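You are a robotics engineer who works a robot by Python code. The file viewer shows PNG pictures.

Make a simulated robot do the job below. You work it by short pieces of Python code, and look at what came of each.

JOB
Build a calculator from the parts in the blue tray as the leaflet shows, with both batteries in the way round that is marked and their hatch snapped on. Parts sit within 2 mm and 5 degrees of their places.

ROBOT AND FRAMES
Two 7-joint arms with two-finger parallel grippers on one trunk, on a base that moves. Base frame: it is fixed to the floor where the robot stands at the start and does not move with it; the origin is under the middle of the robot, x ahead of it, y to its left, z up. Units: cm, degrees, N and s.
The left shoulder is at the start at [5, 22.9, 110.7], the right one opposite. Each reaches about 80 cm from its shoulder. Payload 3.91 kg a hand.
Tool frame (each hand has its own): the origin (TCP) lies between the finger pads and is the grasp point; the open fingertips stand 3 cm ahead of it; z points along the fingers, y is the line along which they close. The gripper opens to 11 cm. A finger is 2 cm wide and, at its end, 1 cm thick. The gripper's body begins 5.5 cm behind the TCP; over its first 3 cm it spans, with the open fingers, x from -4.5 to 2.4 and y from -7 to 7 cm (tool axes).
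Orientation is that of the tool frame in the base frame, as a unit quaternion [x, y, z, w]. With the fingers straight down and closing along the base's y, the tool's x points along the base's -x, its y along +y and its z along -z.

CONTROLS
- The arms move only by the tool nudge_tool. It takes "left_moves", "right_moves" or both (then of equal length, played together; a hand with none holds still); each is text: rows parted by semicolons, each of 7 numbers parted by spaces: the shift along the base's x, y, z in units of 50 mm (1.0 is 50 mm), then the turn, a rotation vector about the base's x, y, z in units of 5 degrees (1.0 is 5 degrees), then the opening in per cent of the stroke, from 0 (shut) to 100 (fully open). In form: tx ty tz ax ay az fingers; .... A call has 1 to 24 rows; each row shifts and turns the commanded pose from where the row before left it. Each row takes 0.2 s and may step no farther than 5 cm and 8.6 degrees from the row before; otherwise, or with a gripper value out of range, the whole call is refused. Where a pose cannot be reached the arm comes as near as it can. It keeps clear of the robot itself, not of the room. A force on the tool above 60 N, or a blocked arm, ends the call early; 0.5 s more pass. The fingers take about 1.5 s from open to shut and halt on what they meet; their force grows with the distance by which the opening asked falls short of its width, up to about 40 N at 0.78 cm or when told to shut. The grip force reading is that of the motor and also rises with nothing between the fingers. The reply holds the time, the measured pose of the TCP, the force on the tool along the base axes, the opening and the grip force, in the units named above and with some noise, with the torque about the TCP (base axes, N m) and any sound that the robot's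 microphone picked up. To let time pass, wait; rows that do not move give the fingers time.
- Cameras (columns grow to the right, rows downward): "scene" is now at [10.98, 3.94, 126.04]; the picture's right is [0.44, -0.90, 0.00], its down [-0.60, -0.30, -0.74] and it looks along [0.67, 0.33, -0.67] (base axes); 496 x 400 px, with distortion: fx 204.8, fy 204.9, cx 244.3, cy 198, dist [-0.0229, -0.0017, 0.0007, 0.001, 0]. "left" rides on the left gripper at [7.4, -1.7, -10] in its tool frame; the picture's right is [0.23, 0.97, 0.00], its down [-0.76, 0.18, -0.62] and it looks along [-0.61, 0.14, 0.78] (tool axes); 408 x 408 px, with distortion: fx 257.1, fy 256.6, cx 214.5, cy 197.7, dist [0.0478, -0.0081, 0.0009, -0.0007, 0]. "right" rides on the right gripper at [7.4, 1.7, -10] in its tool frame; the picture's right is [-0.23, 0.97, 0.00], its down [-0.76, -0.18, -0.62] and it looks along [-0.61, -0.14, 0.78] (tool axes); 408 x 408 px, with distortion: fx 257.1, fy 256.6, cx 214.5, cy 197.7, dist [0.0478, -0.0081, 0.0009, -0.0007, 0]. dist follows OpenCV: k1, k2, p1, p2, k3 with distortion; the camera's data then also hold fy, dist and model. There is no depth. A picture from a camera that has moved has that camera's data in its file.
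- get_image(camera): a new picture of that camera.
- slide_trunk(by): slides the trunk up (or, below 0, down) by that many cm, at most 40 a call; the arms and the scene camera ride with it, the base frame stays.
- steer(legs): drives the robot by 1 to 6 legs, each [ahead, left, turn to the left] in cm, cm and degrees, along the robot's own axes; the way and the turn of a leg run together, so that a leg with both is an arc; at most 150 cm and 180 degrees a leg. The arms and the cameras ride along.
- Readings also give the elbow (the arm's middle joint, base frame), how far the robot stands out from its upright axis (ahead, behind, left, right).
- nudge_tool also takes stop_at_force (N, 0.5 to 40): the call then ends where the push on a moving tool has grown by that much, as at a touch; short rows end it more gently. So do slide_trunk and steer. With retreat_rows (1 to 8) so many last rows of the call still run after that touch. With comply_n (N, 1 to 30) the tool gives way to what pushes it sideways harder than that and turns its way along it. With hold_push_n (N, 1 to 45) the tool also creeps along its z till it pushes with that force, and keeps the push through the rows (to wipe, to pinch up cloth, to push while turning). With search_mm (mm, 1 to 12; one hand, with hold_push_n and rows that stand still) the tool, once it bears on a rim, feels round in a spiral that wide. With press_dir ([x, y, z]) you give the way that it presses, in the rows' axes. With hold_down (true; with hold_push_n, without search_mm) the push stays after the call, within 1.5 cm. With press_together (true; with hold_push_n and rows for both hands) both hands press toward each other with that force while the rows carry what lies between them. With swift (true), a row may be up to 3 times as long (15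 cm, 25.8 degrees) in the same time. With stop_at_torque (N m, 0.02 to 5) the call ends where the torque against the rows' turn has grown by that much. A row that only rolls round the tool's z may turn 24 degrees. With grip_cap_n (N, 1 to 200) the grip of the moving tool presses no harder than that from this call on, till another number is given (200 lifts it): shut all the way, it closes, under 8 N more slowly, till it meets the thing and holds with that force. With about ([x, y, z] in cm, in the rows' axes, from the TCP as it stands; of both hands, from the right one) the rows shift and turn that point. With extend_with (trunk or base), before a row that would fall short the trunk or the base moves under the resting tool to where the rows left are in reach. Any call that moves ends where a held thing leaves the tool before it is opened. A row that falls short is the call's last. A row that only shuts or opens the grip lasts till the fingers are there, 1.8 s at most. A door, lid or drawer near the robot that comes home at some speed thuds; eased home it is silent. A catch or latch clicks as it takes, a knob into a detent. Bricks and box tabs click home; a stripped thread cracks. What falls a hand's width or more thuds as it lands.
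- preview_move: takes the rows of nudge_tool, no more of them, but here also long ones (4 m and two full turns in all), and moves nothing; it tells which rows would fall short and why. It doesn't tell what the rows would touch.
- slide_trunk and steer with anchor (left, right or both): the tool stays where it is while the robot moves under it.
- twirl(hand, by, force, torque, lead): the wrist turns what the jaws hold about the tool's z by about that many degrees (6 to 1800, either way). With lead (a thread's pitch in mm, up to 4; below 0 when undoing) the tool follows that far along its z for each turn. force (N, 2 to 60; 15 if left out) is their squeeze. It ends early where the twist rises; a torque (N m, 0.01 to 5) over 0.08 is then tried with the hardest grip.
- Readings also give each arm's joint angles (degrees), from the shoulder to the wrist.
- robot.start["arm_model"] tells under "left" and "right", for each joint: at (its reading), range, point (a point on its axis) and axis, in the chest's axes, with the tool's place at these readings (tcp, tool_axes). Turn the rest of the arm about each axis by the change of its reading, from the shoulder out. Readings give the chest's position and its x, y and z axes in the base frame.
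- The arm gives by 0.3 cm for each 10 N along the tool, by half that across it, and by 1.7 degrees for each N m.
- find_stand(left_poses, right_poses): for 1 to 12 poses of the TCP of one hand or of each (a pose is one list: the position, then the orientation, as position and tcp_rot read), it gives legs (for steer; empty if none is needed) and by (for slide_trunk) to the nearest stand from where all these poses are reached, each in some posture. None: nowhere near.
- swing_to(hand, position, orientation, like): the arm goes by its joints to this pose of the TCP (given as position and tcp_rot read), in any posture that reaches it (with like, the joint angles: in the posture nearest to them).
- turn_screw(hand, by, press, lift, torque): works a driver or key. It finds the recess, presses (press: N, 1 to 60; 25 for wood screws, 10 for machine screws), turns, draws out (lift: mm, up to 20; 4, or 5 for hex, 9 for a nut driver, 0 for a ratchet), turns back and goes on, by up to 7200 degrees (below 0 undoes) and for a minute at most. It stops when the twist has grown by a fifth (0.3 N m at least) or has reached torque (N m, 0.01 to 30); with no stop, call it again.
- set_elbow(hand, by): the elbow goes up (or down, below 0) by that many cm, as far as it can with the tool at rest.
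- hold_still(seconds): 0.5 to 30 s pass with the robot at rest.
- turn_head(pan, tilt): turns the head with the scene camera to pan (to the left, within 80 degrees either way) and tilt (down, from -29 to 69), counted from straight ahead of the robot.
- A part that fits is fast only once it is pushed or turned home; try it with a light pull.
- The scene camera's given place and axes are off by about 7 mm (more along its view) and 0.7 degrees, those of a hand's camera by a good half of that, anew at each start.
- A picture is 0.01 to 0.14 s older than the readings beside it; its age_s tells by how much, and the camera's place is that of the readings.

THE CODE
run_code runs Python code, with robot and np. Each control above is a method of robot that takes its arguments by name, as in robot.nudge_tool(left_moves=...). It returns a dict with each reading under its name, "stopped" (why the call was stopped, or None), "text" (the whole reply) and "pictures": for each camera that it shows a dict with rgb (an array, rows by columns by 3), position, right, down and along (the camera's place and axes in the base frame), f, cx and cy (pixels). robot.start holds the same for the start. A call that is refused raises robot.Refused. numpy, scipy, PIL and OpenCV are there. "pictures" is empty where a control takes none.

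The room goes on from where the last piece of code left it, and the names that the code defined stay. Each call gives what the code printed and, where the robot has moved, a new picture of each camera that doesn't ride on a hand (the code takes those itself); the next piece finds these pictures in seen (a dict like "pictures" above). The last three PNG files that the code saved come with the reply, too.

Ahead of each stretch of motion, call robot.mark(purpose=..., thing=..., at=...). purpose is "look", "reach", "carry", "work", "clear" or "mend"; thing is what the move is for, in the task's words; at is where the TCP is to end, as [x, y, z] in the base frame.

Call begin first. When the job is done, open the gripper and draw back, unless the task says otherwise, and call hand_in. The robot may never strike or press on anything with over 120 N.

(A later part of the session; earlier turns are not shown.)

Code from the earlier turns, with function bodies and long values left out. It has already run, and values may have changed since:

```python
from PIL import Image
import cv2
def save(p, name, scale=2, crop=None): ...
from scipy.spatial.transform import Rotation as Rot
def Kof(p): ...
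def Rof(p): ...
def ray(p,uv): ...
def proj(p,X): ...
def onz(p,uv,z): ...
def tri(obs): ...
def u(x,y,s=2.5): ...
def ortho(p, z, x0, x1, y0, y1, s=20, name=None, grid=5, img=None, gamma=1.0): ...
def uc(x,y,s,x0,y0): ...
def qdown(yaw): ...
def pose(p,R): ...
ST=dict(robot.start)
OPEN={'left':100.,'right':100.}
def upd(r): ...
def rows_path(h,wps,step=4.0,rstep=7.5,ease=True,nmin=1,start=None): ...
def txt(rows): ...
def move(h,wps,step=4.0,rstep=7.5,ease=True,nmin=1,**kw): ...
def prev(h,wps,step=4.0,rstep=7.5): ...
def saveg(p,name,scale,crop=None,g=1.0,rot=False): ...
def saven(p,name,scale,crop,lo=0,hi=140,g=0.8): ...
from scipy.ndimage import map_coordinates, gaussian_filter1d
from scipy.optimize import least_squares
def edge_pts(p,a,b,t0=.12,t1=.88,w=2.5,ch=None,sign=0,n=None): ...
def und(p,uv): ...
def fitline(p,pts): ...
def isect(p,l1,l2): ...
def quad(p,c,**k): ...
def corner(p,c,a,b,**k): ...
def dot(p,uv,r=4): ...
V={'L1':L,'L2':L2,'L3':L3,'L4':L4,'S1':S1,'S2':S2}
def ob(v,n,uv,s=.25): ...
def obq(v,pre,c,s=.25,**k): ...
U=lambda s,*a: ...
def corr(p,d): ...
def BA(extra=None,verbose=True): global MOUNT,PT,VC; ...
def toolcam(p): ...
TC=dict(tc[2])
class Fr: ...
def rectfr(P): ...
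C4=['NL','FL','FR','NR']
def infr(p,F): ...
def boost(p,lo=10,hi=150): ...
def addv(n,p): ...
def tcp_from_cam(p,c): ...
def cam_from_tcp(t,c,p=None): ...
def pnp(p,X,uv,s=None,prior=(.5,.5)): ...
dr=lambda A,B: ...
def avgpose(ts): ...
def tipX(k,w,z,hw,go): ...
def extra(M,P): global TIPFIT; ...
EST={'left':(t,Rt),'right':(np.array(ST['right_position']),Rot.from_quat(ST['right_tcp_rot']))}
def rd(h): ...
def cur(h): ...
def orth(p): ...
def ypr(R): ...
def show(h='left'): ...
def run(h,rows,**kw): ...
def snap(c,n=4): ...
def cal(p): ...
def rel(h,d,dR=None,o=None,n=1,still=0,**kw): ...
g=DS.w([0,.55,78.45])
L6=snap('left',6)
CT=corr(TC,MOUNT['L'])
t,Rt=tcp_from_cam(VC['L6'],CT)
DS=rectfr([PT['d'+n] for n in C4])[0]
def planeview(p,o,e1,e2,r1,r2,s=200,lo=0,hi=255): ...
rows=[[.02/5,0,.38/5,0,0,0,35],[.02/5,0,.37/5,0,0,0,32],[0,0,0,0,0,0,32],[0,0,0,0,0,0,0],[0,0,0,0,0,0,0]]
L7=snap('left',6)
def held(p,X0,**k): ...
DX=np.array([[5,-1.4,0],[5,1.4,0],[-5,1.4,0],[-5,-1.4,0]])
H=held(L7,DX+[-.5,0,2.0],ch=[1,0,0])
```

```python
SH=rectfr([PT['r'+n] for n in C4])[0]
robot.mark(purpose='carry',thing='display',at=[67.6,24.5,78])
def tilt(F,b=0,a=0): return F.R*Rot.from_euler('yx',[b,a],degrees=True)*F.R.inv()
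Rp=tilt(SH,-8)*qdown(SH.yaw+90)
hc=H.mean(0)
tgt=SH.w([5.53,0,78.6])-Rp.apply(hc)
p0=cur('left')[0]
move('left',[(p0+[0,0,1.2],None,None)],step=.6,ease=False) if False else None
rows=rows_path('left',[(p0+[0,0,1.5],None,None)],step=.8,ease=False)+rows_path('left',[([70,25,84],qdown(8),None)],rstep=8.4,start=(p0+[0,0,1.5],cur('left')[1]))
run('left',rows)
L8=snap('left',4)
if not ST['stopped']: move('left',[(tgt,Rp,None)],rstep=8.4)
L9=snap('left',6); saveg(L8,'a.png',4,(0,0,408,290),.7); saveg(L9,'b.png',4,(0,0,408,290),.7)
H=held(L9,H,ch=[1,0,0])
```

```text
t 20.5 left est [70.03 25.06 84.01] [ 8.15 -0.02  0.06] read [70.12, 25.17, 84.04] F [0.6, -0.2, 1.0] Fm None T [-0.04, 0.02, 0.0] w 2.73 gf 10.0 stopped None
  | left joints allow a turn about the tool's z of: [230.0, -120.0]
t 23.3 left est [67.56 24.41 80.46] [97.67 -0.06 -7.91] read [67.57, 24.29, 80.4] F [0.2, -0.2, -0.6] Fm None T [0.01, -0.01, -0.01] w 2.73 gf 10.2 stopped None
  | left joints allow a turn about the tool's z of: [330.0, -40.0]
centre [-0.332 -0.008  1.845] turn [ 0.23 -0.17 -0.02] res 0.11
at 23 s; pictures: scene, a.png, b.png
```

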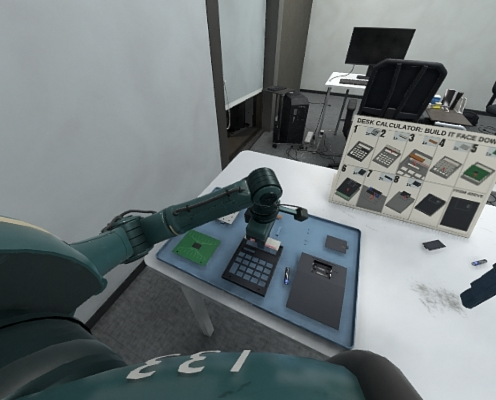

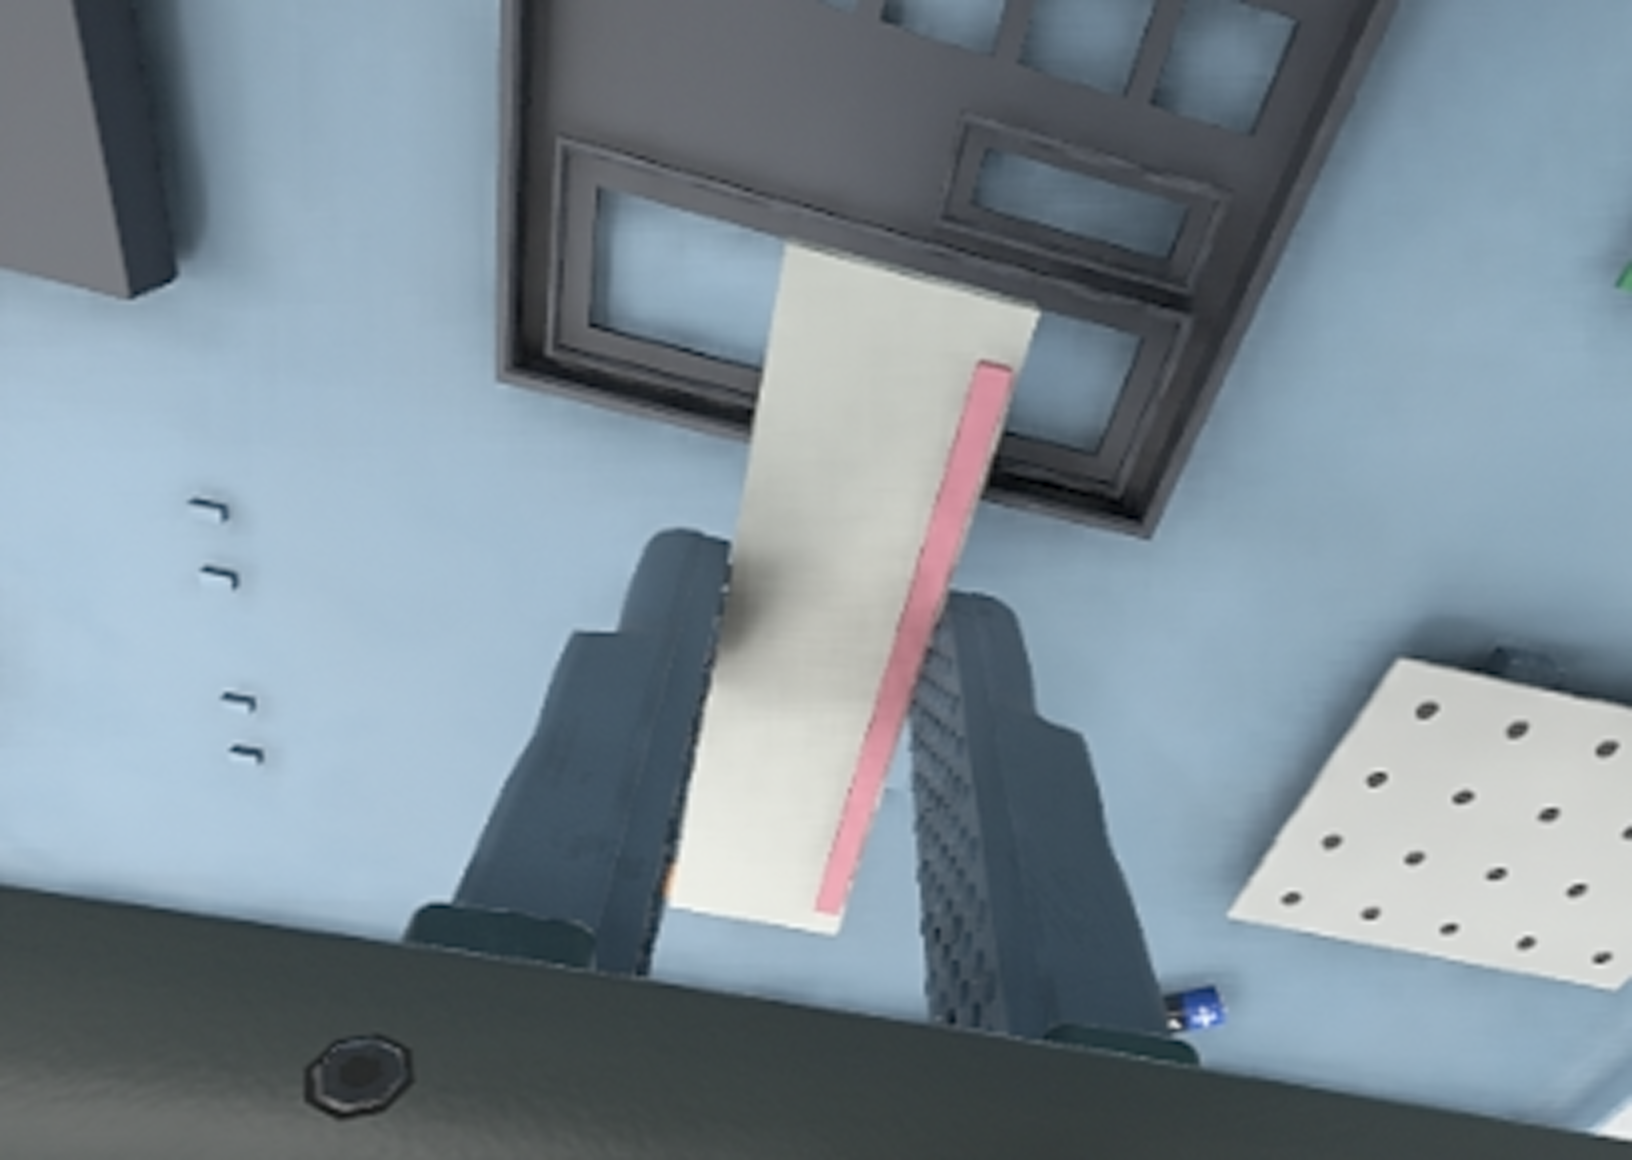

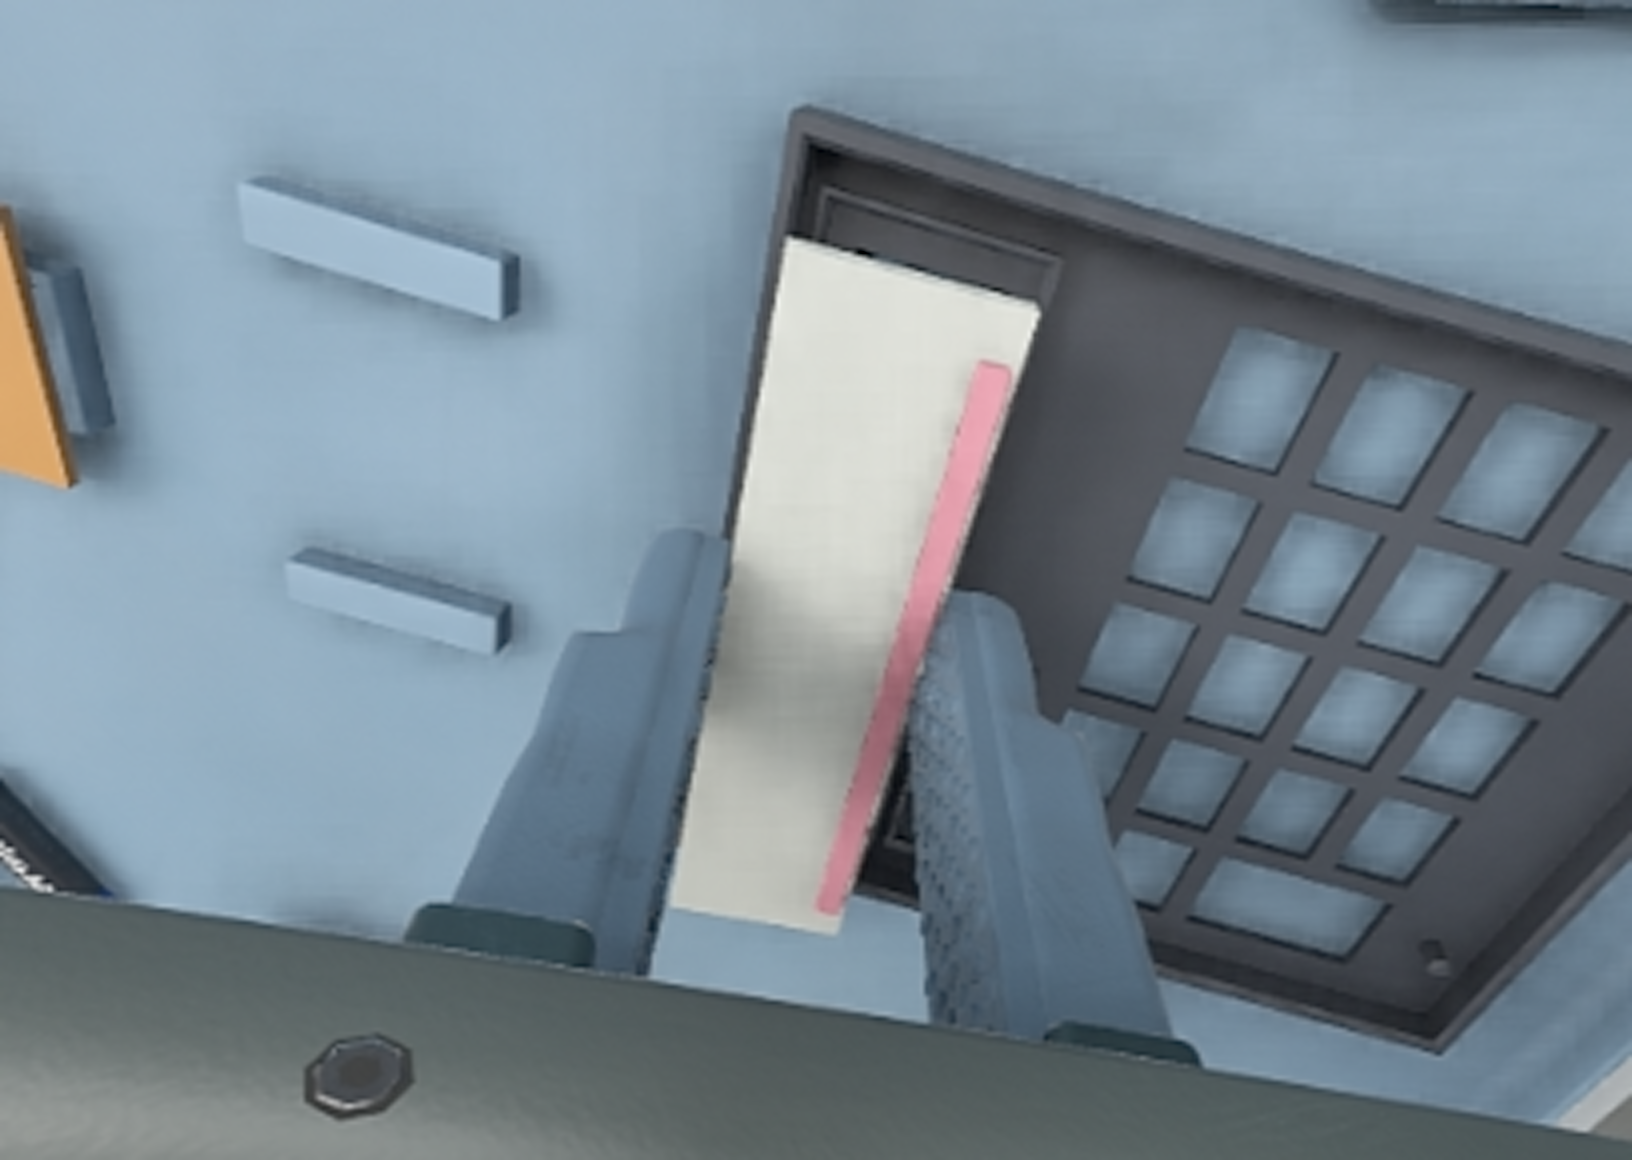

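```python
V['L8']=L8;V['L9']=L9;V['L7']=L7
for n,x in dict(wFL=(1101,453),wFR=(590,326),wNL=(1141,337),wNR=(597,186),rFL=(1150,540),rFR=(496,381)).items(): ob('L8',n,u(*x,4),.5)
for k,x in {(0,0):(1427,710),(0,1):(1518,729),(1,0):(1377,779),(1,1):(1463,797),(1,2):(1549,814),(2,0):(1331,842),(2,1):(1415,858),(2,2):(1496,874),(2,3):(1576,890),(3,0):(1291,899),(3,1):(1371,913),(3,2):(1449,929),(3,3):(1526,943)}.items(): ob('L8','k%d%d'%k,dot(L8,u(*x,4),5 if k[0]<3 else 4),.2)
for n,x in dict(rFR=(790,122),rNL=(1441,1054),sNL=(68,489)).items(): ob('L9',n,u(*x,4),.6)
for n,x in dict(wFL=(311,138),wFR=(361,803),wNL=(86,74),wNR=(221,778),rFR=(415,902),rFL=(379,16)).items(): ob('L7',n,u(*x,4),.6)
obq('L7','s',U(4,(1214,615),(1292,630),(1167,852),(1105,839)),ch=[1,0,0],w=1.5)
BA(extra,verbose=False)
for k in 'dsmprw': print(k,rectfr([PT[k+n] for n in C4]))
CT=corr(TC,MOUNT['L']); print(CT['position'],TIPFIT)
SH=rectfr([PT['r'+n] for n in C4])[0]
ortho(boost(infr(VC['L8'],SH)),75.45,0,8.5,-6.5,6.5,110,'a.png',grid=1);
ortho(boost(infr(VC['L9'],SH)),75.45,-8.5,8.5,-6.5,6.5,80,'b.png',grid=1);
ortho(boost(infr(VC['L7'],SH),10,110),75.45,0,8.5,-6.5,6.5,110,'c.png',grid=1);
print([np.round(SH.l(VC[v]['position']),2) for v in('L8','L9','L7')])
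```

```text
rms 0.4862574024560679
L [ 0.442  0.317  0.478  0.194  0.185 -0.22 ] +- [0.03 0.17 0.22 0.08 0.09 0.09]
S [ 0.112 -0.114  0.879  0.002  0.068  0.493] +- [0.37 0.39 0.29 0.34 0.32 0.25]
L1 [-0.     0.034  0.043 -0.017  0.022  0.015] res 0.17
L2 [ 0.03   0.009 -0.01  -0.015  0.033 -0.001] res 0.09
L3 [-0.046 -0.004 -0.004  0.018 -0.042 -0.028] res 0.16
L4 [-0.022  0.011 -0.023 -0.001 -0.03   0.033] res 0.13
L5 [ 0.003  0.015  0.025  0.004 -0.02   0.049] res 0.23
L6 [-0.003 -0.017 -0.088  0.007  0.023 -0.021] res 0.23
L7 [-0.01   0.025  0.056 -0.025  0.007 -0.057] res 0.18
L8 [ 0.031  0.019  0.036 -0.016  0.011  0.027] res 0.26
L9 [-0.02  -0.048  0.005  0.029 -0.01  -0.007] res 0.4
S2 [ 0.    -0.001  0.003  0.     0.001  0.005] res 0.26
d (Fr(75.143,25.879,7.69), np.float64(2.822), np.float64(10.037), np.float64(75.93))
s (Fr(80.621,26.598,7.55), np.float64(1.128), np.float64(4.027), np.float64(75.789))
m (Fr(72.386,42.665,7.74), np.float64(7.496), np.float64(10.597), np.float64(76.033))
p (Fr(57.509,40.645,7.68), np.float64(9.124), np.float64(11.088), np.float64(75.672))
r (Fr(62.277,24.163,7.70), np.float64(15.139), np.float64(11.718), np.float64(75.984))
w (Fr(67.755,24.878,7.65), np.float64(2.073), np.float64(9.174), np.float64(75.227))
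[ 6.9248745 -1.1456211 -9.9084475] [2.61879893 0.95645199 0.10414835]
[array([ 0.91, -1.32, 93.9 ]), array([ 5.06, -7.43, 90.4 ]), array([11.84,  7.32, 88.08])]
at 23 s; pictures: a.png, b.png, c.png
```

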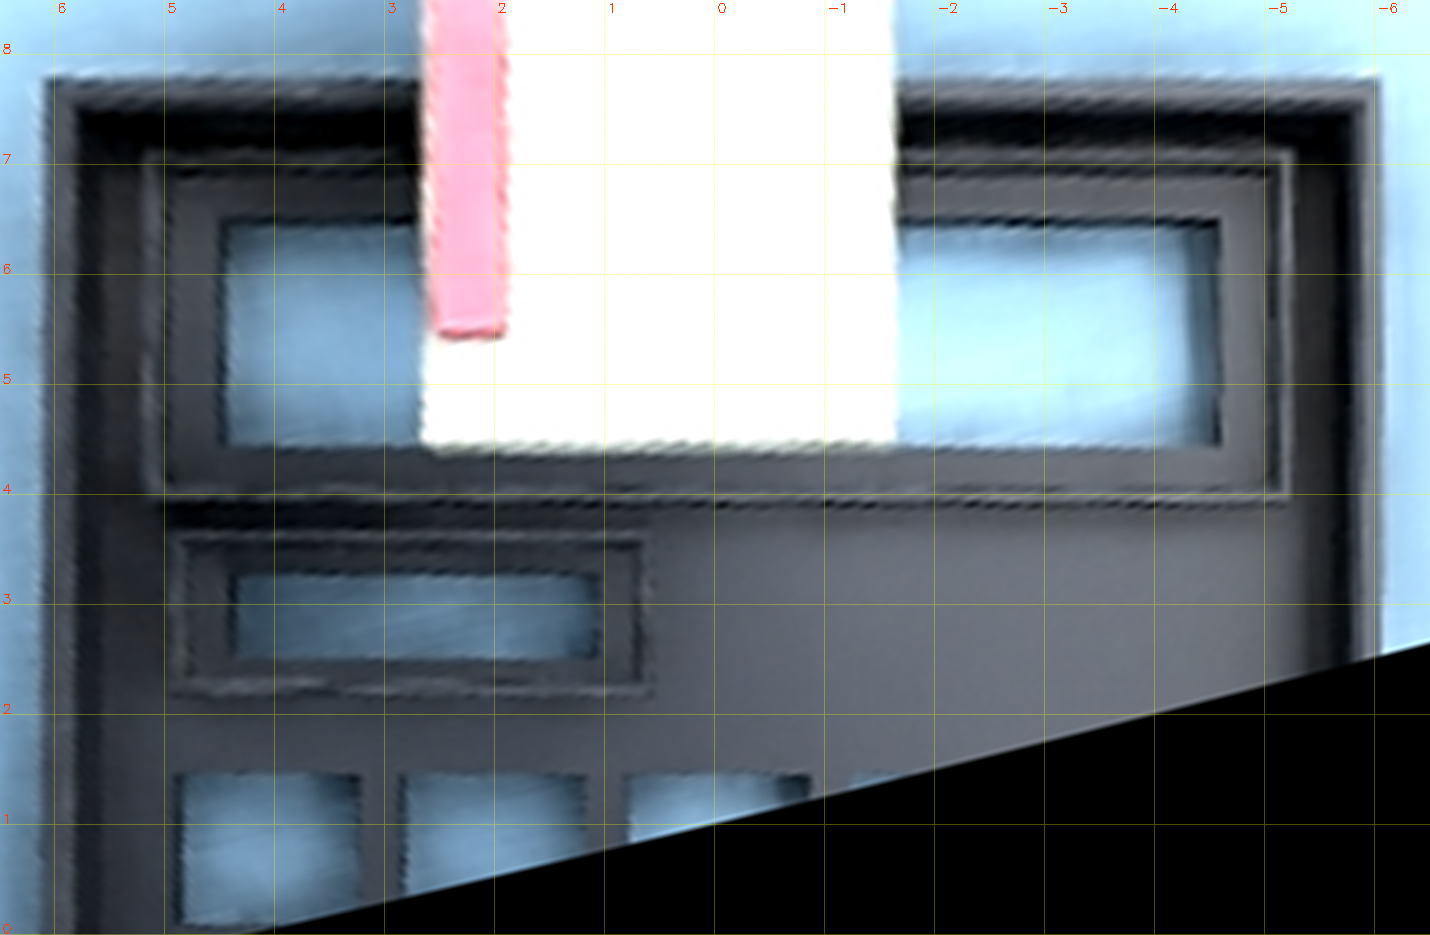

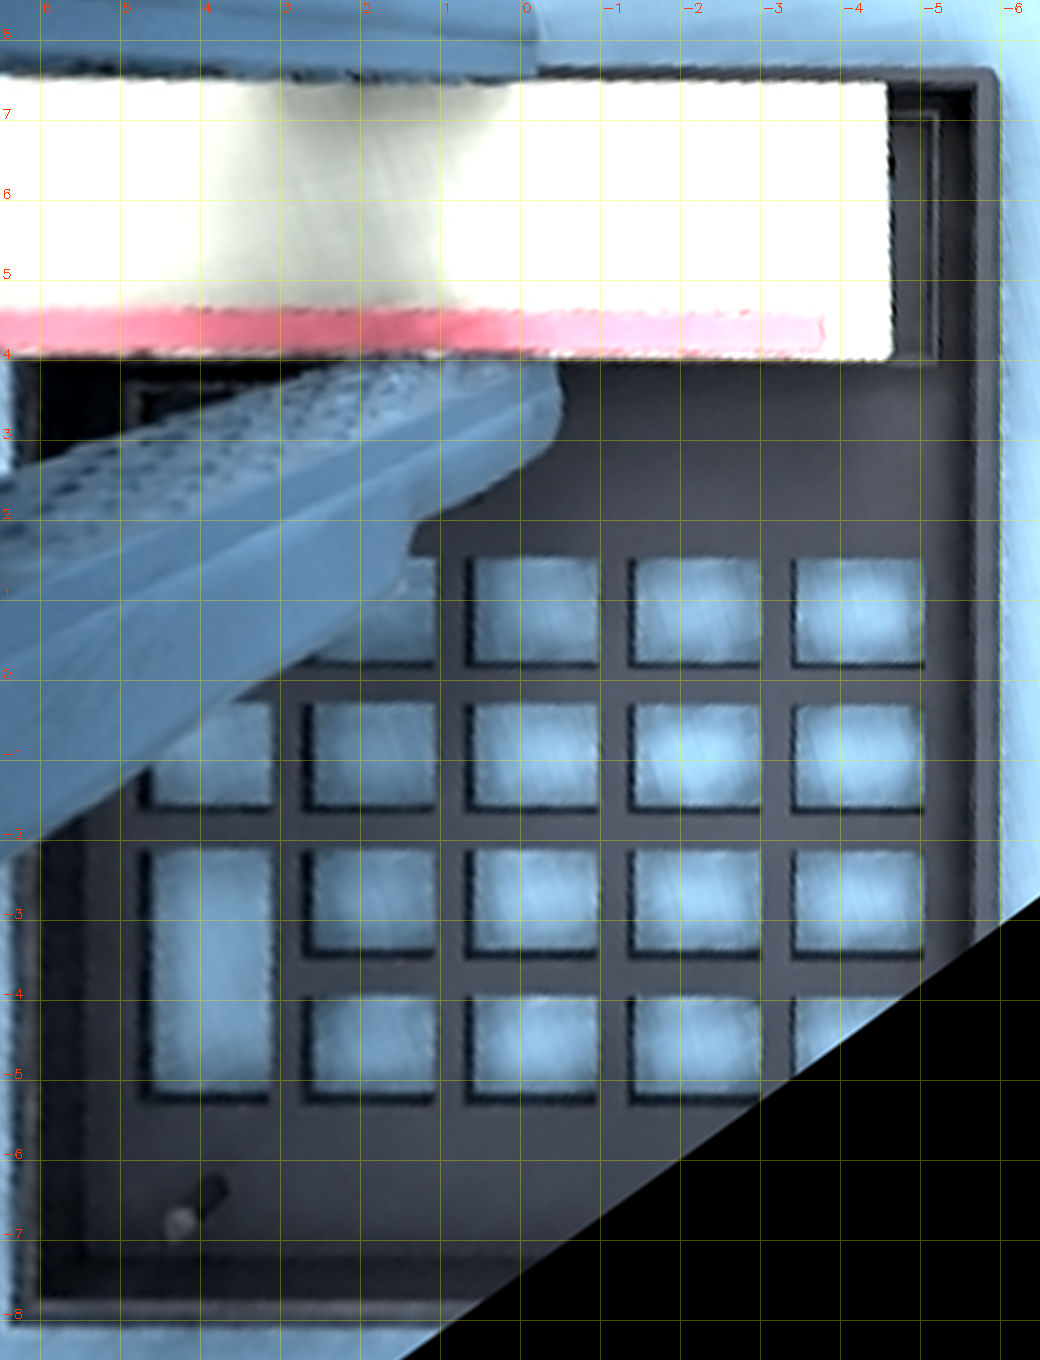

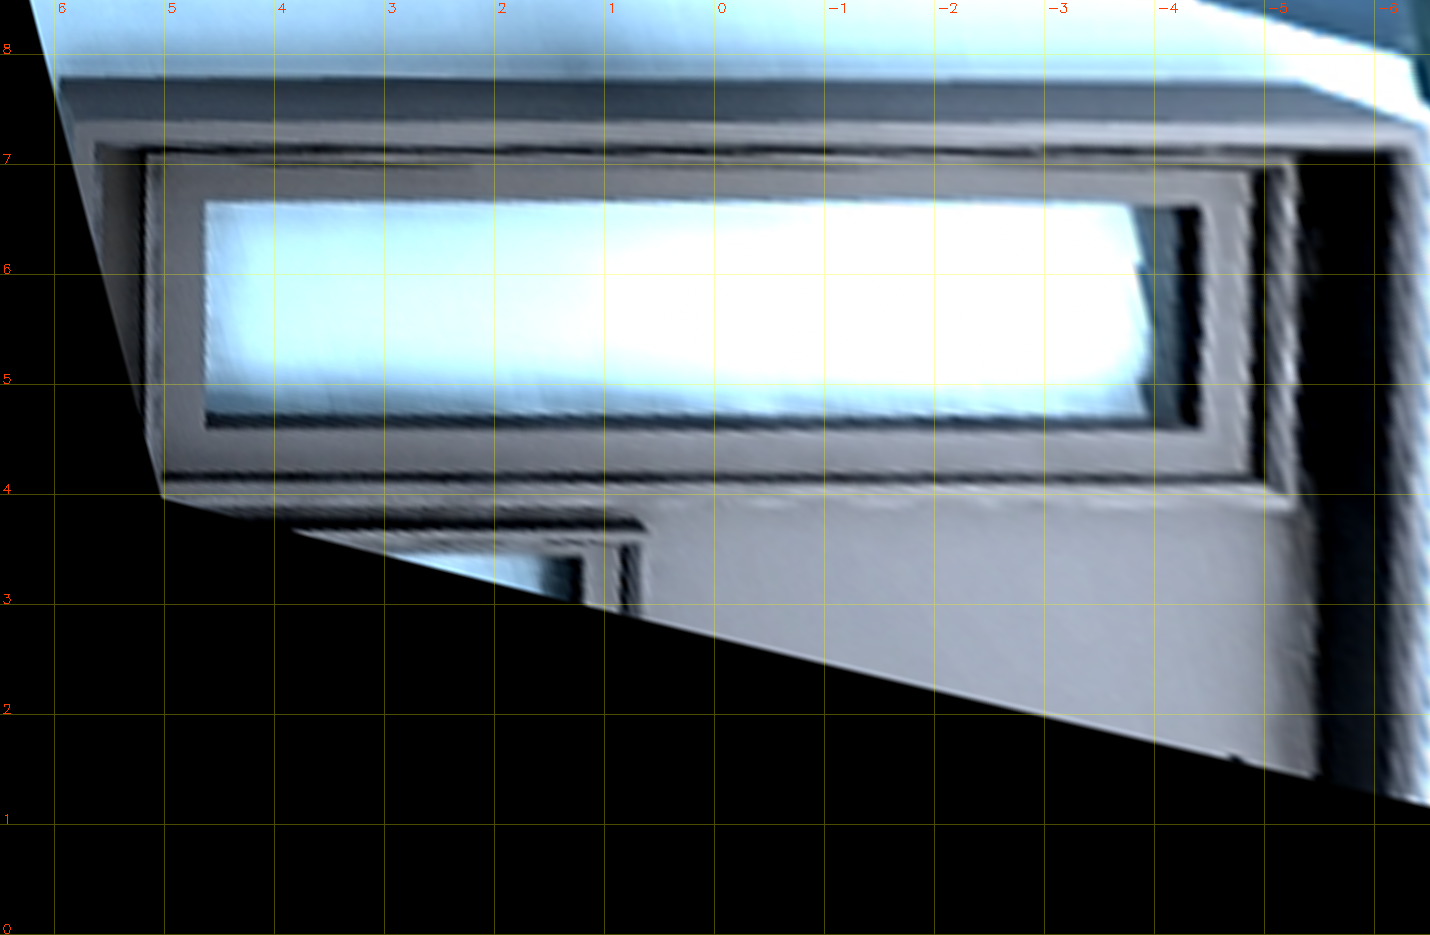

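```python
TIPZ=TIPFIT[0]
def boxpts(x,y,z): return np.array([[a,b,c] for a in x for b in y for c in z],float)
def handmask(p,parts=(),c=None):
    c=c or CT; m=np.zeros((408,408),np.uint8); w=p.get('w',11)/2
    for s in(1,-1):
        for B in(boxpts((-1,1),(s*w,s*(w+1.15)),(TIPZ,0)),boxpts((-1.1,1.1),(s*w,s*(w+1.7)),(0.1,-4))):
            cv2.fillConvexPoly(m,cv2.convexHull(np.clip(proj(c,B),-2000,2000).astype(np.int32)),1)
    cv2.fillConvexPoly(m,np.array([[0,220],[408,283],[408,408],[0,408]],np.int32),1)
    for B in parts:
        B=np.array(B); B=np.concatenate([np.linspace(B[i-1],B[i],20) for i in range(len(B))]); uv=proj(c,B); uv=uv[uv[:,0]>-9000]
        cv2.fillConvexPoly(m,cv2.convexHull(uv.astype(np.int32)),1)
    m=cv2.dilate(m,np.ones((7,7),np.uint8)); m[:3]=1;m[:,:3]=1;m[:,-3:]=1
    return m
SP=dict(x=SH.o[0],y=SH.o[1],yaw=SH.yaw,zf=75.2,zr=75.98,z0=74.98,A=7.57,B=5.86,tw=.22,k0=.8,pa=1.84,pb=2.06,ka=.7,kb=.82,wa=5.52,wha=1.02,whb=4.57,sa=2.93,sb=2.8,sha=.4,shb=1.7,zp=75.4,pha=1.52,phb=5.13,qha=.68,qhb=2.1,zq=75.35)
def shell_edges(q):
    E=[]
    def rect(kind,a,b,ha,hb,z):
        P=[(a-ha,b+hb),(a+ha,b+hb),(a+ha,b-hb),(a-ha,b-hb)]; N=[(0,1),(1,0),(0,-1),(-1,0)]
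        for i in range(4): E.append((kind,P[i]+(z,),P[(i+1)%4]+(z,),N[i]+(0,)))
    for i in range(4):
        for j in range(-2,3):
            if j==2 and i>=2: continue
            rect('key',q['k0']-i*q['pa'],j*q['pb'],q['ka'],q['kb'],q['zf'])
    rect('key',q['k0']-2.5*q['pa'],2*q['pb'],q['ka']+q['pa']/2,q['kb'],q['zf'])
    rect('win',q['wa'],0,q['wha'],q['whb'],q['zf']); rect('sol',q['sa'],q['sb'],q['sha'],q['shb'],q['zf'])
    rect('out',0,0,q['A'],q['B'],q['zr']); rect('bot',0,0,q['A'],q['B'],q['z0']); rect('in',0,0,q['A']-q['tw'],q['B']-q['tw'],q['zr'])
    rect('ridge',q['wa'],0,q['pha'],q['phb'],q['zp']); rect('ridge2',q['sa'],q['sb'],q['qha'],q['qhb'],q['zq'])
    return E
def find_edge(p,A,B,N,sign,mask,w=2.0,ridge=False,vis=None,ch=None,ming=1.0,trim=.12):
    """A,B world ends; N world normal; sign: brightness change going along N. gives 2 picture points + weight"""
    im=np.asarray(p['rgb'],np.float32); im=im@np.array([.3,.59,.11] if ch is None else ch,np.float32)
    Lc=np.linalg.norm(B-A); m=min(trim/Lc,.3); ts=np.linspace(m,1-m,max(8,int(Lc*12))); X=A+ts[:,None]*(B-A)
    uv=proj(p,X); ok=(uv>3).all(1)&(uv[:,0]<im.shape[1]-4)&(uv[:,1]<im.shape[0]-4)
    if mask is not None: ok[ok]=mask[uv[ok,1].astype(int),uv[ok,0].astype(int)]==0
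    if vis is not None: ok&=vis(X)
    if ok.sum()<5: return []
    X=X[ok];uv=uv[ok]; d=proj(p,X+(B-A)/Lc*.02)-uv; d/=np.linalg.norm(d,axis=1)[:,None]; nr=np.c_[-d[:,1],d[:,0]]
    nr*=np.sign(((proj(p,X+N*.02)-uv)*nr).sum(1))[:,None]
    ss=np.arange(-w-2,w+2.01,.1); G=(uv[:,None]+ss[None,:,None]*nr[:,None]).astype(np.float32)
    Vv=cv2.remap(im,G[...,0],G[...,1],cv2.INTER_CUBIC)
    g=(-gaussian_filter1d(Vv,6,axis=1,order=2)*100 if ridge else gaussian_filter1d(Vv,4,axis=1,order=1)*10)*sign
    out=[]
    for idx in np.array_split(np.arange(len(X)),max(1,int(round(len(X)/16)))):
        gm=g[idx].mean(0)[20:-20]; k=np.argmax(gm)
        if k in(0,len(gm)-1) or gm[k]<ming*3: continue
        s=ss[20+k]+.05*(gm[k-1]-gm[k+1])/(gm[k-1]-2*gm[k]+gm[k+1]); i=idx[len(idx)//2]
        out.append(uv[i]+s*nr[i])
    return out
def shell_obs(p,q,mask,kinds=None,w=2.0):
    F=Fr(q['x'],q['y'],q['yaw']); c=F.l(p['position']); out=[]
    def vis(X):
        Xl=F.l(X); t=(q['zr']-Xl[:,2])/(c[2]-Xl[:,2]); Y=Xl+t[:,None]*(c-Xl)
        return (abs(Y[:,0])<q['A']-q['tw']-.12)&(abs(Y[:,1])<q['B']-q['tw']-.12)
    for i,(k,A,B,N) in enumerate(shell_edges(q)):
        if kinds and k not in kinds: continue
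        A=np.array(A);B=np.array(B);N=np.array(N,float); M=(A+B)/2; v=c-M; px=257/np.linalg.norm(v)*(v@N)/np.hypot(v@N,v[2])
        kw={}
        if k in('key','win','sol'):
            if px>0: sg=-1
            elif -px*.2>1.0: sg=1
            else: continue
            kw['vis']=vis
        elif k=='out':
            if px<0: sg=1
            elif px>1.5: sg=-1
            else: continue
        elif k=='bot':
            if px>1.5: sg=1
            else: continue
        elif k=='in': sg=1
        else: sg=1; kw=dict(ridge=True,vis=vis)
        for uv in find_edge(p,F.w(A),F.w(B),F.R.apply(N),sg,mask,w=w,**kw): out.append((i,und(p,uv)[0]))
    return np.array([o[0] for o in out]),np.array([o[1] for o in out])
def line_res(p,A,B,x):
    R=Rof(p); a=(A-p['position'])@R.T; b=(B-p['position'])@R.T; l=np.cross(a,b); l/=np.linalg.norm(l[:,:2],axis=1)[:,None]
    return p['f']*((l[:,:2]*x).sum(1)+l[:,2])
def shell_AB(q):
    F=Fr(q['x'],q['y'],q['yaw']); E=shell_edges(q); return F.w([e[1] for e in E]),F.w([e[2] for e in E])
H=held(L9,DX+[-.35,0,2.15],ch=[1,0,0])
vs=['L3','L4','L5','L6','L7','L8','L9']; VS={v:VC[v] for v in vs}
MK={v:handmask(V[v],[np.r_[H,H+[0,0,.35]]] if v in('L8','L9') else []) for v in vs}
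keys=list(SP); Dv=np.zeros((len(vs),6))
for it,w in enumerate((2.5,1.5,1.2)):
    O={v:shell_obs(VS[v],SP,MK[v],w=w) for v in vs}; x0=np.array([SP[k] for k in keys])
    def f(x):
        q=dict(zip(keys,x)); A,B=shell_AB(q); D=x[len(keys):].reshape(-1,6); r=[(x[:len(keys)]-x0)/1.,(D/np.r_[[.06]*3,[.1]*3]).ravel()]
        for v,d in zip(vs,D): r.append(line_res(corr(VC[v],d),A[O[v][0]],B[O[v][0]],O[v][1])/.3)
        return np.concatenate(r)
    s=least_squares(f,np.r_[x0,Dv.ravel()],loss='soft_l1'); SP=dict(zip(keys,s.x)); Dv=s.x[len(keys):].reshape(-1,6)
    VS={v:corr(VC[v],d) for v,d in zip(vs,Dv)}
    print(len(s.fun),np.round(s.fun.std()*.3,3))
print({k:round(float(v),3) for k,v in SP.items()}); print(np.round(Dv,2))
def overlay(p,segs,name,scale=4,crop=(0,0,408,290),lo=0,hi=200,g=.7):
    a=np.asarray(p['rgb'],np.float32)[crop[1]:crop[3],crop[0]:crop[2]]
    a=cv2.resize(a,None,fx=scale,fy=scale,interpolation=cv2.INTER_CUBIC); a=np.ascontiguousarray((255*(np.clip((a-lo)/(hi-lo),0,1))**g).astype(np.uint8))
    for A,B,col in segs:
        uv=proj(p,np.linspace(A,B,12)); uv=uv[uv[:,0]>-9000]
        if len(uv)>1: cv2.polylines(a,[np.round(((uv-crop[:2]+.5)*scale-.5)*16).astype(np.int32)],False,col,1,cv2.LINE_AA,4)
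    Image.fromarray(a).save(name)
def loop(P,col): return [(P[i-1],P[i],col) for i in range(len(P))]
A,B=shell_AB(SP)
overlay(VS['L9'],[(a,b,(255,255,0)) for a,b in zip(A,B)],'a.png',6,(160,10,408,280))
overlay(VS['L8'],[(a,b,(255,255,0)) for a,b in zip(A,B)],'b.png',7,(115,0,355,145))
```

```text
centre [-0.346 -0.01   2.137] turn [-0.38 -0.2   0.24] res 0.12
636 0.525
629 0.353
624 0.327
{'x': 62.262, 'y': 24.131, 'yaw': 7.643, 'zf': 75.238, 'zr': 75.962, 'z0': 74.782, 'A': 7.582, 'B': 5.915, 'tw': 0.207, 'k0': 0.774, 'pa': 1.848, 'pb': 2.07, 'ka': 0.697, 'kb': 0.85, 'wa': 5.531, 'wha': 1.053, 'whb': 4.616, 'sa': 2.926, 'sb': 2.811, 'sha': 0.401, 'shb': 1.688, 'zp': 75.356, 'pha': 1.523, 'phb': 5.162, 'qha': 0.694, 'qhb': 2.15, 'zq': 75.416}
[[-0.01  0.    0.01  0.09 -0.02 -0.03]
 [-0.01  0.   -0.02  0.02  0.02 -0.03]
 [ 0.02  0.   -0.01  0.06 -0.06  0.03]
 [ 0.02  0.   -0.02 -0.02 -0.03  0.04]
 [-0.    0.02 -0.01  0.07  0.01 -0.05]
 [-0.   -0.02  0.02  0.05  0.02  0.01]
 [ 0.01 -0.02  0.02 -0.09  0.01  0.01]]
at 23 s; pictures: a.png, b.png
```

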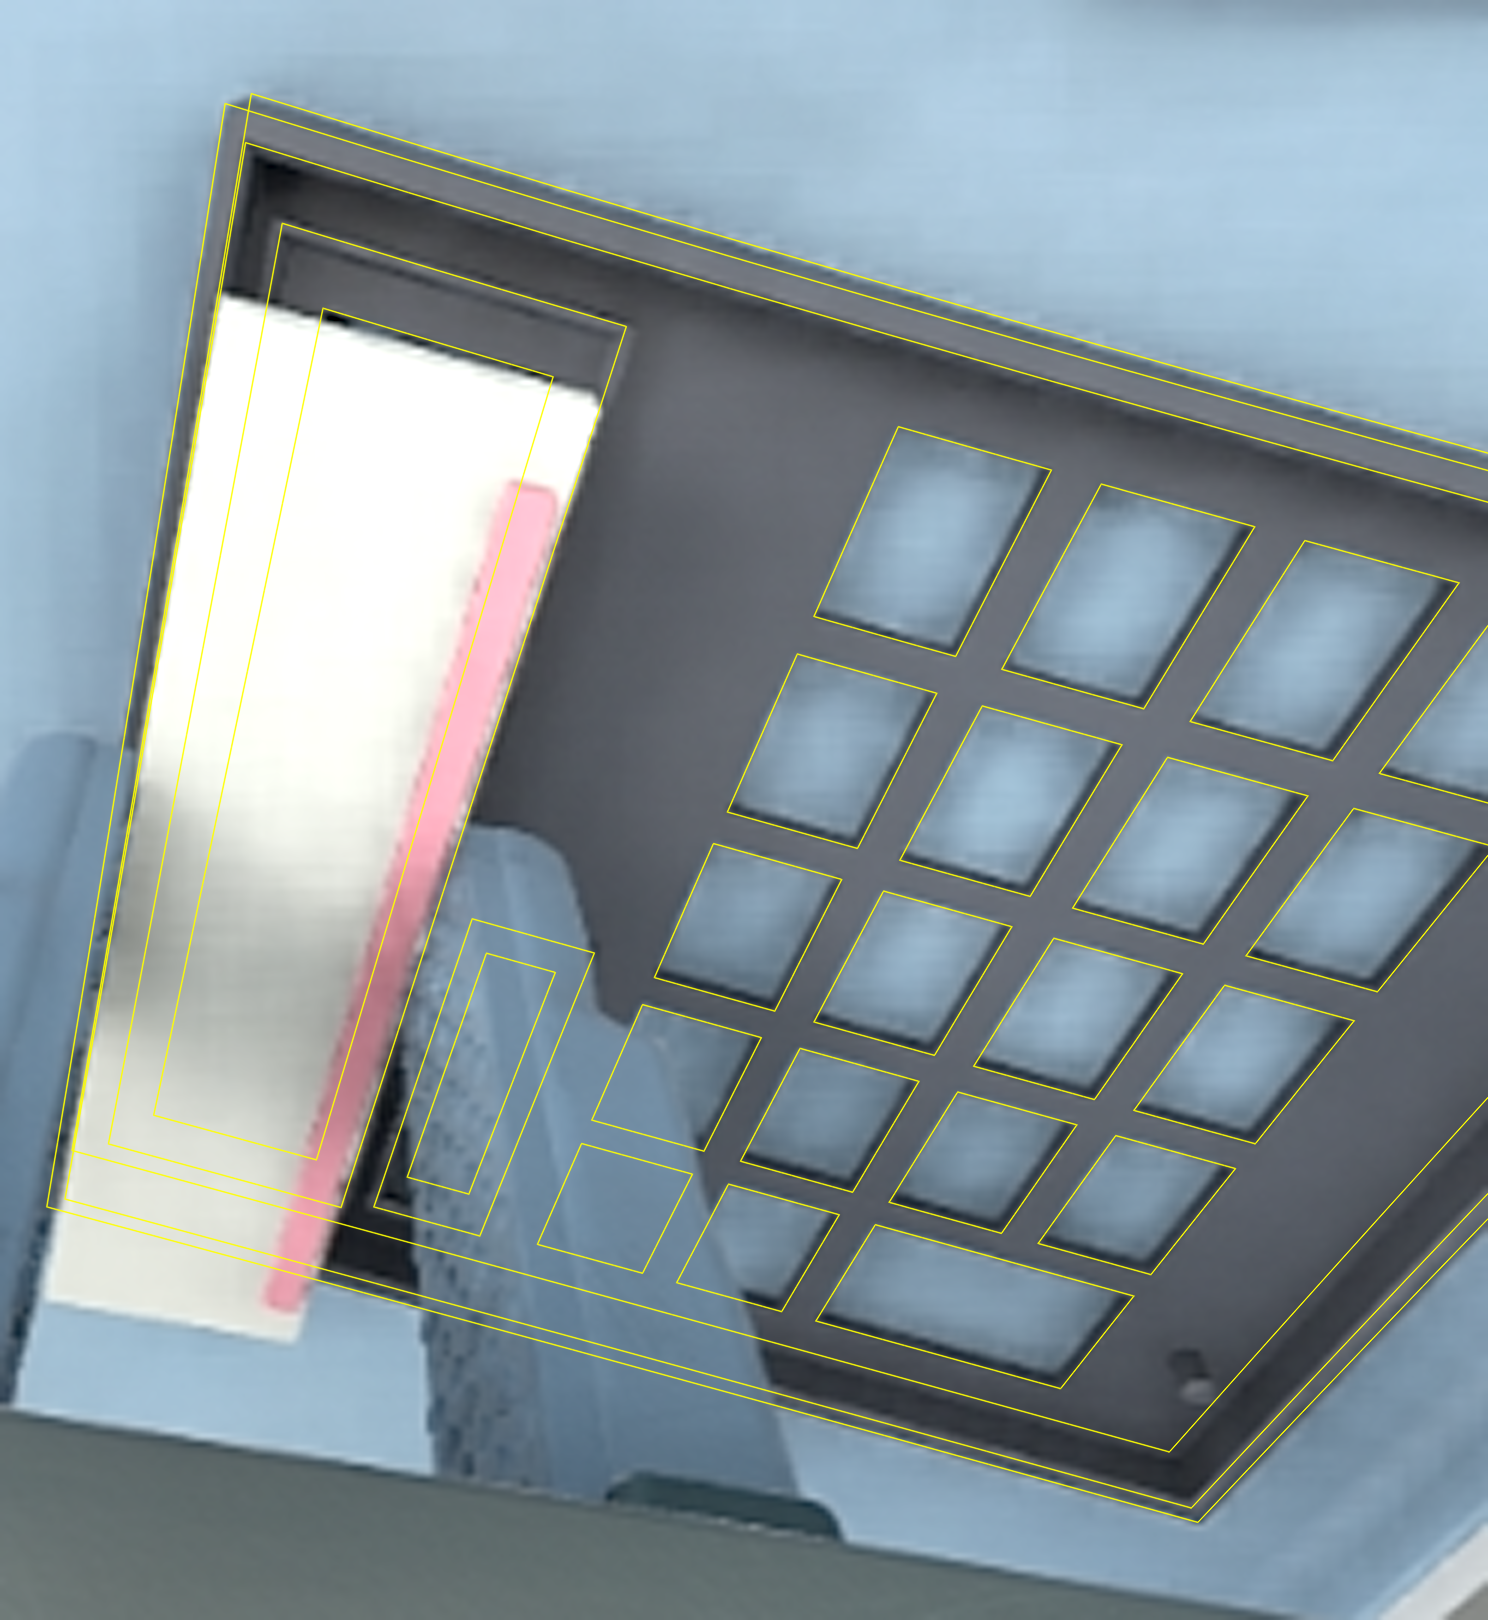

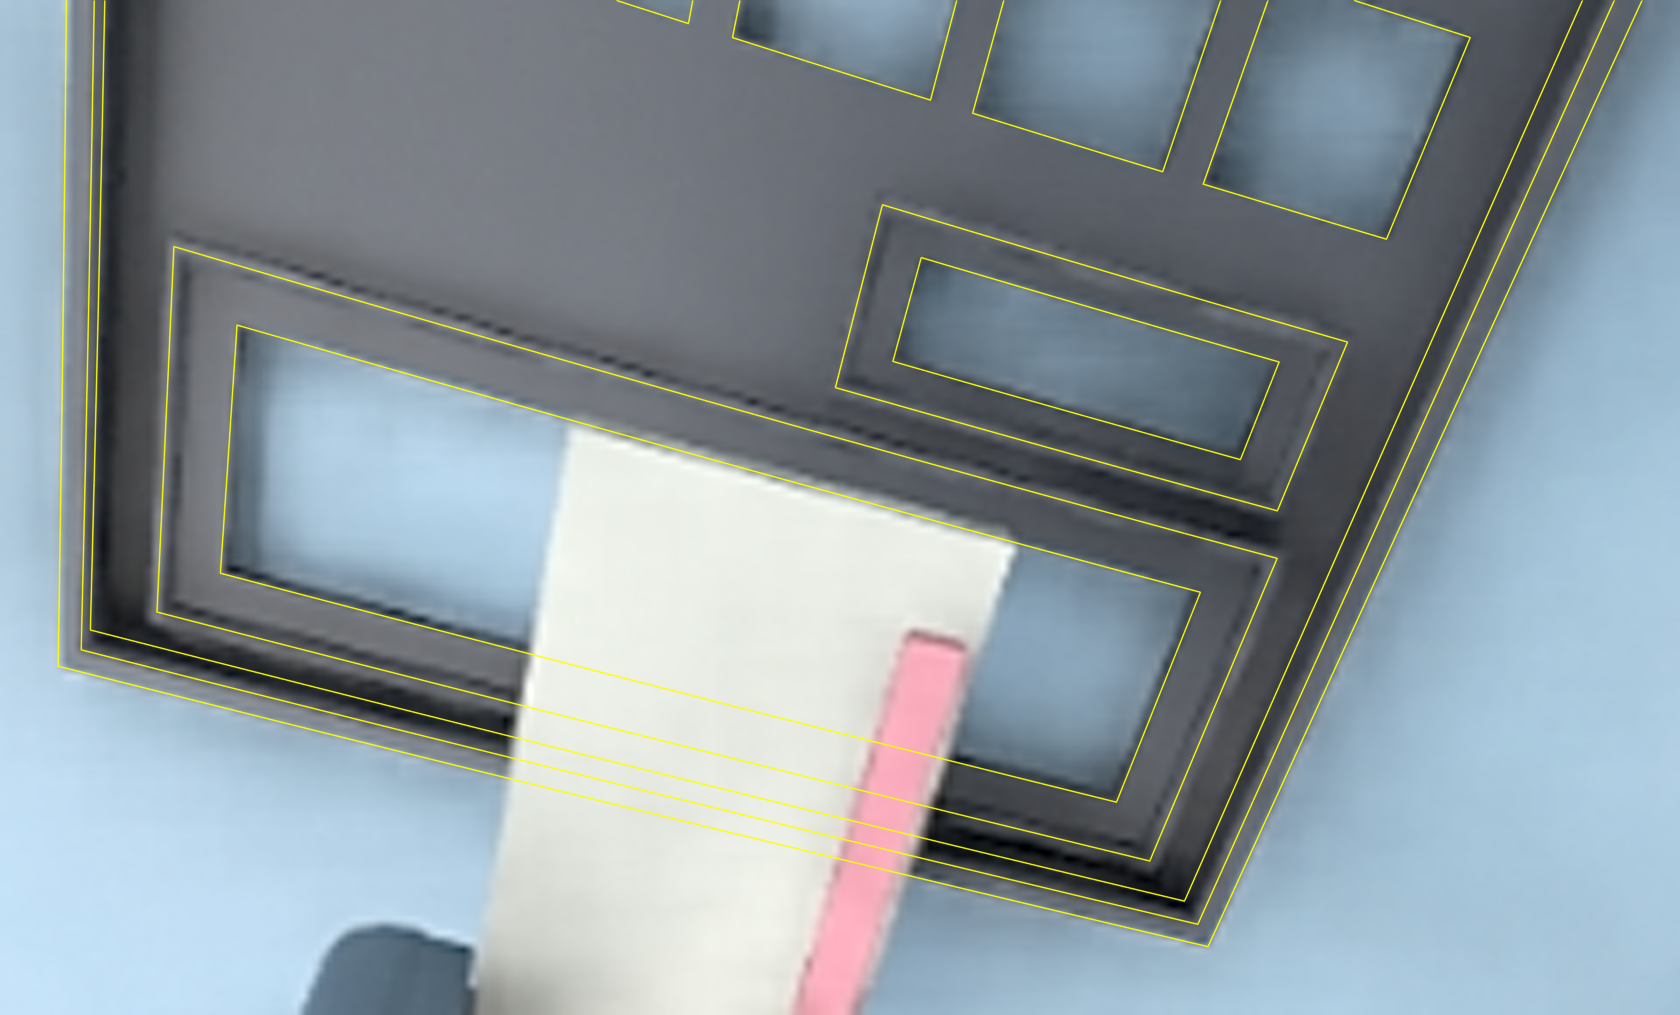

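```python
def SHF(): return Fr(SP['x'],SP['y'],SP['yaw'])
def locate(p,parts=(),kinds=None,move_shell=False,ws=(3,1.5,1.2),extra_mask=None):
    """true TCP pose from the shell's edges in a hand picture"""
    c0=cal(p); m=handmask(p,parts); A,B=shell_AB(SP); d=np.zeros(6)
    if extra_mask is not None: m=m|extra_mask
    for w in ws:
        i,x=shell_obs(corr(c0,d),SP,m,kinds,w)
        s=least_squares(lambda d:np.r_[line_res(corr(c0,d),A[i],B[i],x)/.3,d/np.r_[[.2]*3,[.15]*3]],d,loss='soft_l1'); d=s.x
    c=corr(c0,d); t=tcp_from_cam(c,CT); print('locate n',len(i),'rms',np.round(s.fun[:-6].std()*.3,2),'d',np.round(t[0]-p['tcp'][0],3),dr(t[1],p['tcp'][1]))
    return t,c
DX=np.array([[5.018,-1.41,0],[5.018,1.41,0],[-5.018,1.41,0],[-5.018,-1.41,0]])
Hs=[held(p,DX+[-.35,0,2.15],ch=[1,0,0]) for p in(L7,L8,L9)]
for p in(L7,L8,L9): print(np.round(quad(p,U(4,(981,362),(1010,368),(838,914),(815,911)),ch=[0,1,0],w=1.5),2).ravel())
t7=tcp_from_cam(VS['L7'],CT); print(t7[1].inv().apply(np.mean([PT['d'+n] for n in C4],0)-t7[0]))
H=Hs[0]; HP=[np.r_[H,H+[0,0,.35]]]
EST['left'],c=locate(L9,HP)
def inshell(t,X): return SHF().l(t[0]+t[1].apply(X))
print(np.round(inshell(EST['left'],H+[0,0,.33]),3))
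```

```text
centre [-0.442 -0.001  2.246] turn [-0.45 -0.14  0.28] res 0.1
centre [-0.432 -0.02   2.199] turn [0.93 0.39 0.54] res 0.41
centre [-0.38  -0.001  2.206] turn [-0.16 -0.38  0.24] res 0.15
[243.89  88.98 254.93  91.63 210.18 228.86 202.57 227.03]
[243.98  88.88 255.51  92.14 207.83 228.27 202.6  227.22]
[243.73  88.86 254.9   91.9  210.2  228.9  203.01 227.1 ]
[-0.44327096  0.0154218   2.23698439]
locate n 95 rms 0.32 d [ 0.025 -0.026 -0.058] [0.09 0.06 0.01]
[[ 7.036 -5.032 78.007]
 [ 4.24  -5.018 77.643]
 [ 4.28   5.017 77.703]
 [ 7.076  5.004 78.067]]
at 23 s; pictures: none, as the robot has not moved
```

```python
def part_yaw(H): 
    e=(H[0]-H[3]+H[1]-H[2]); return np.degrees(np.arctan2(e[1],e[0]))
F=SHF()
Rp=tilt(F,-8)*qdown(F.yaw+90+part_yaw(H))
hb=H.mean(0)+[0,0,.33]
tg=F.w([SP['wa']-.025,0,0])-Rp.apply(hb); tg[2]=75.76-Rp.apply([0,0,2.62])[2]
print(tg,np.round(inshell((tg,Rp),H+[0,0,.33]),3))
move('left',[(tg+[0,0,.3],Rp,None)],step=.45,stop_at_force=3)
LA=snap('left',6); EST['left'],c=locate(LA,HP); print(np.round(inshell(EST['left'],H+[0,0,.33]),3)); print(tg-EST['left'][0],dr(Rp,EST['left'][1]))
A,B=shell_AB(SP)
overlay(c,[(a,b,(255,255,0)) for a,b in zip(A,B)]+loop(EST['left'][0]+EST['left'][1].apply(H),(255,0,0)),'a.png',6,(160,10,408,280),hi=255)
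```

```text
[67.42329039 24.37737956 78.35450234] [[ 6.906 -5.018 75.977]
 [ 4.11  -5.018 75.606]
 [ 4.107  5.018 75.631]
 [ 6.902  5.018 76.001]]
t 24.8 left est [67.43 24.42 78.66] [97.8   0.11 -8.01] read [67.42, 24.54, 78.67] F [0.1, -0.3, 0.0] Fm None T [0.02, -0.03, 0.0] w 2.73 gf 10.4 stopped None
  | left joints allow a turn about the tool's z of: [330.0, -50.0]
locate n 98 rms 0.29 d [-0.005  0.023  0.023] [ 0.01  0.09 -0.32]
[[ 6.877 -4.965 76.311]
 [ 4.081 -4.944 75.944]
 [ 4.155  5.092 75.96 ]
 [ 6.951  5.071 76.327]]
[-0.00072282 -0.0692811  -0.33292874] [ 0.06 -0.07  0.44]
at 25 s; pictures: scene, a.png
```

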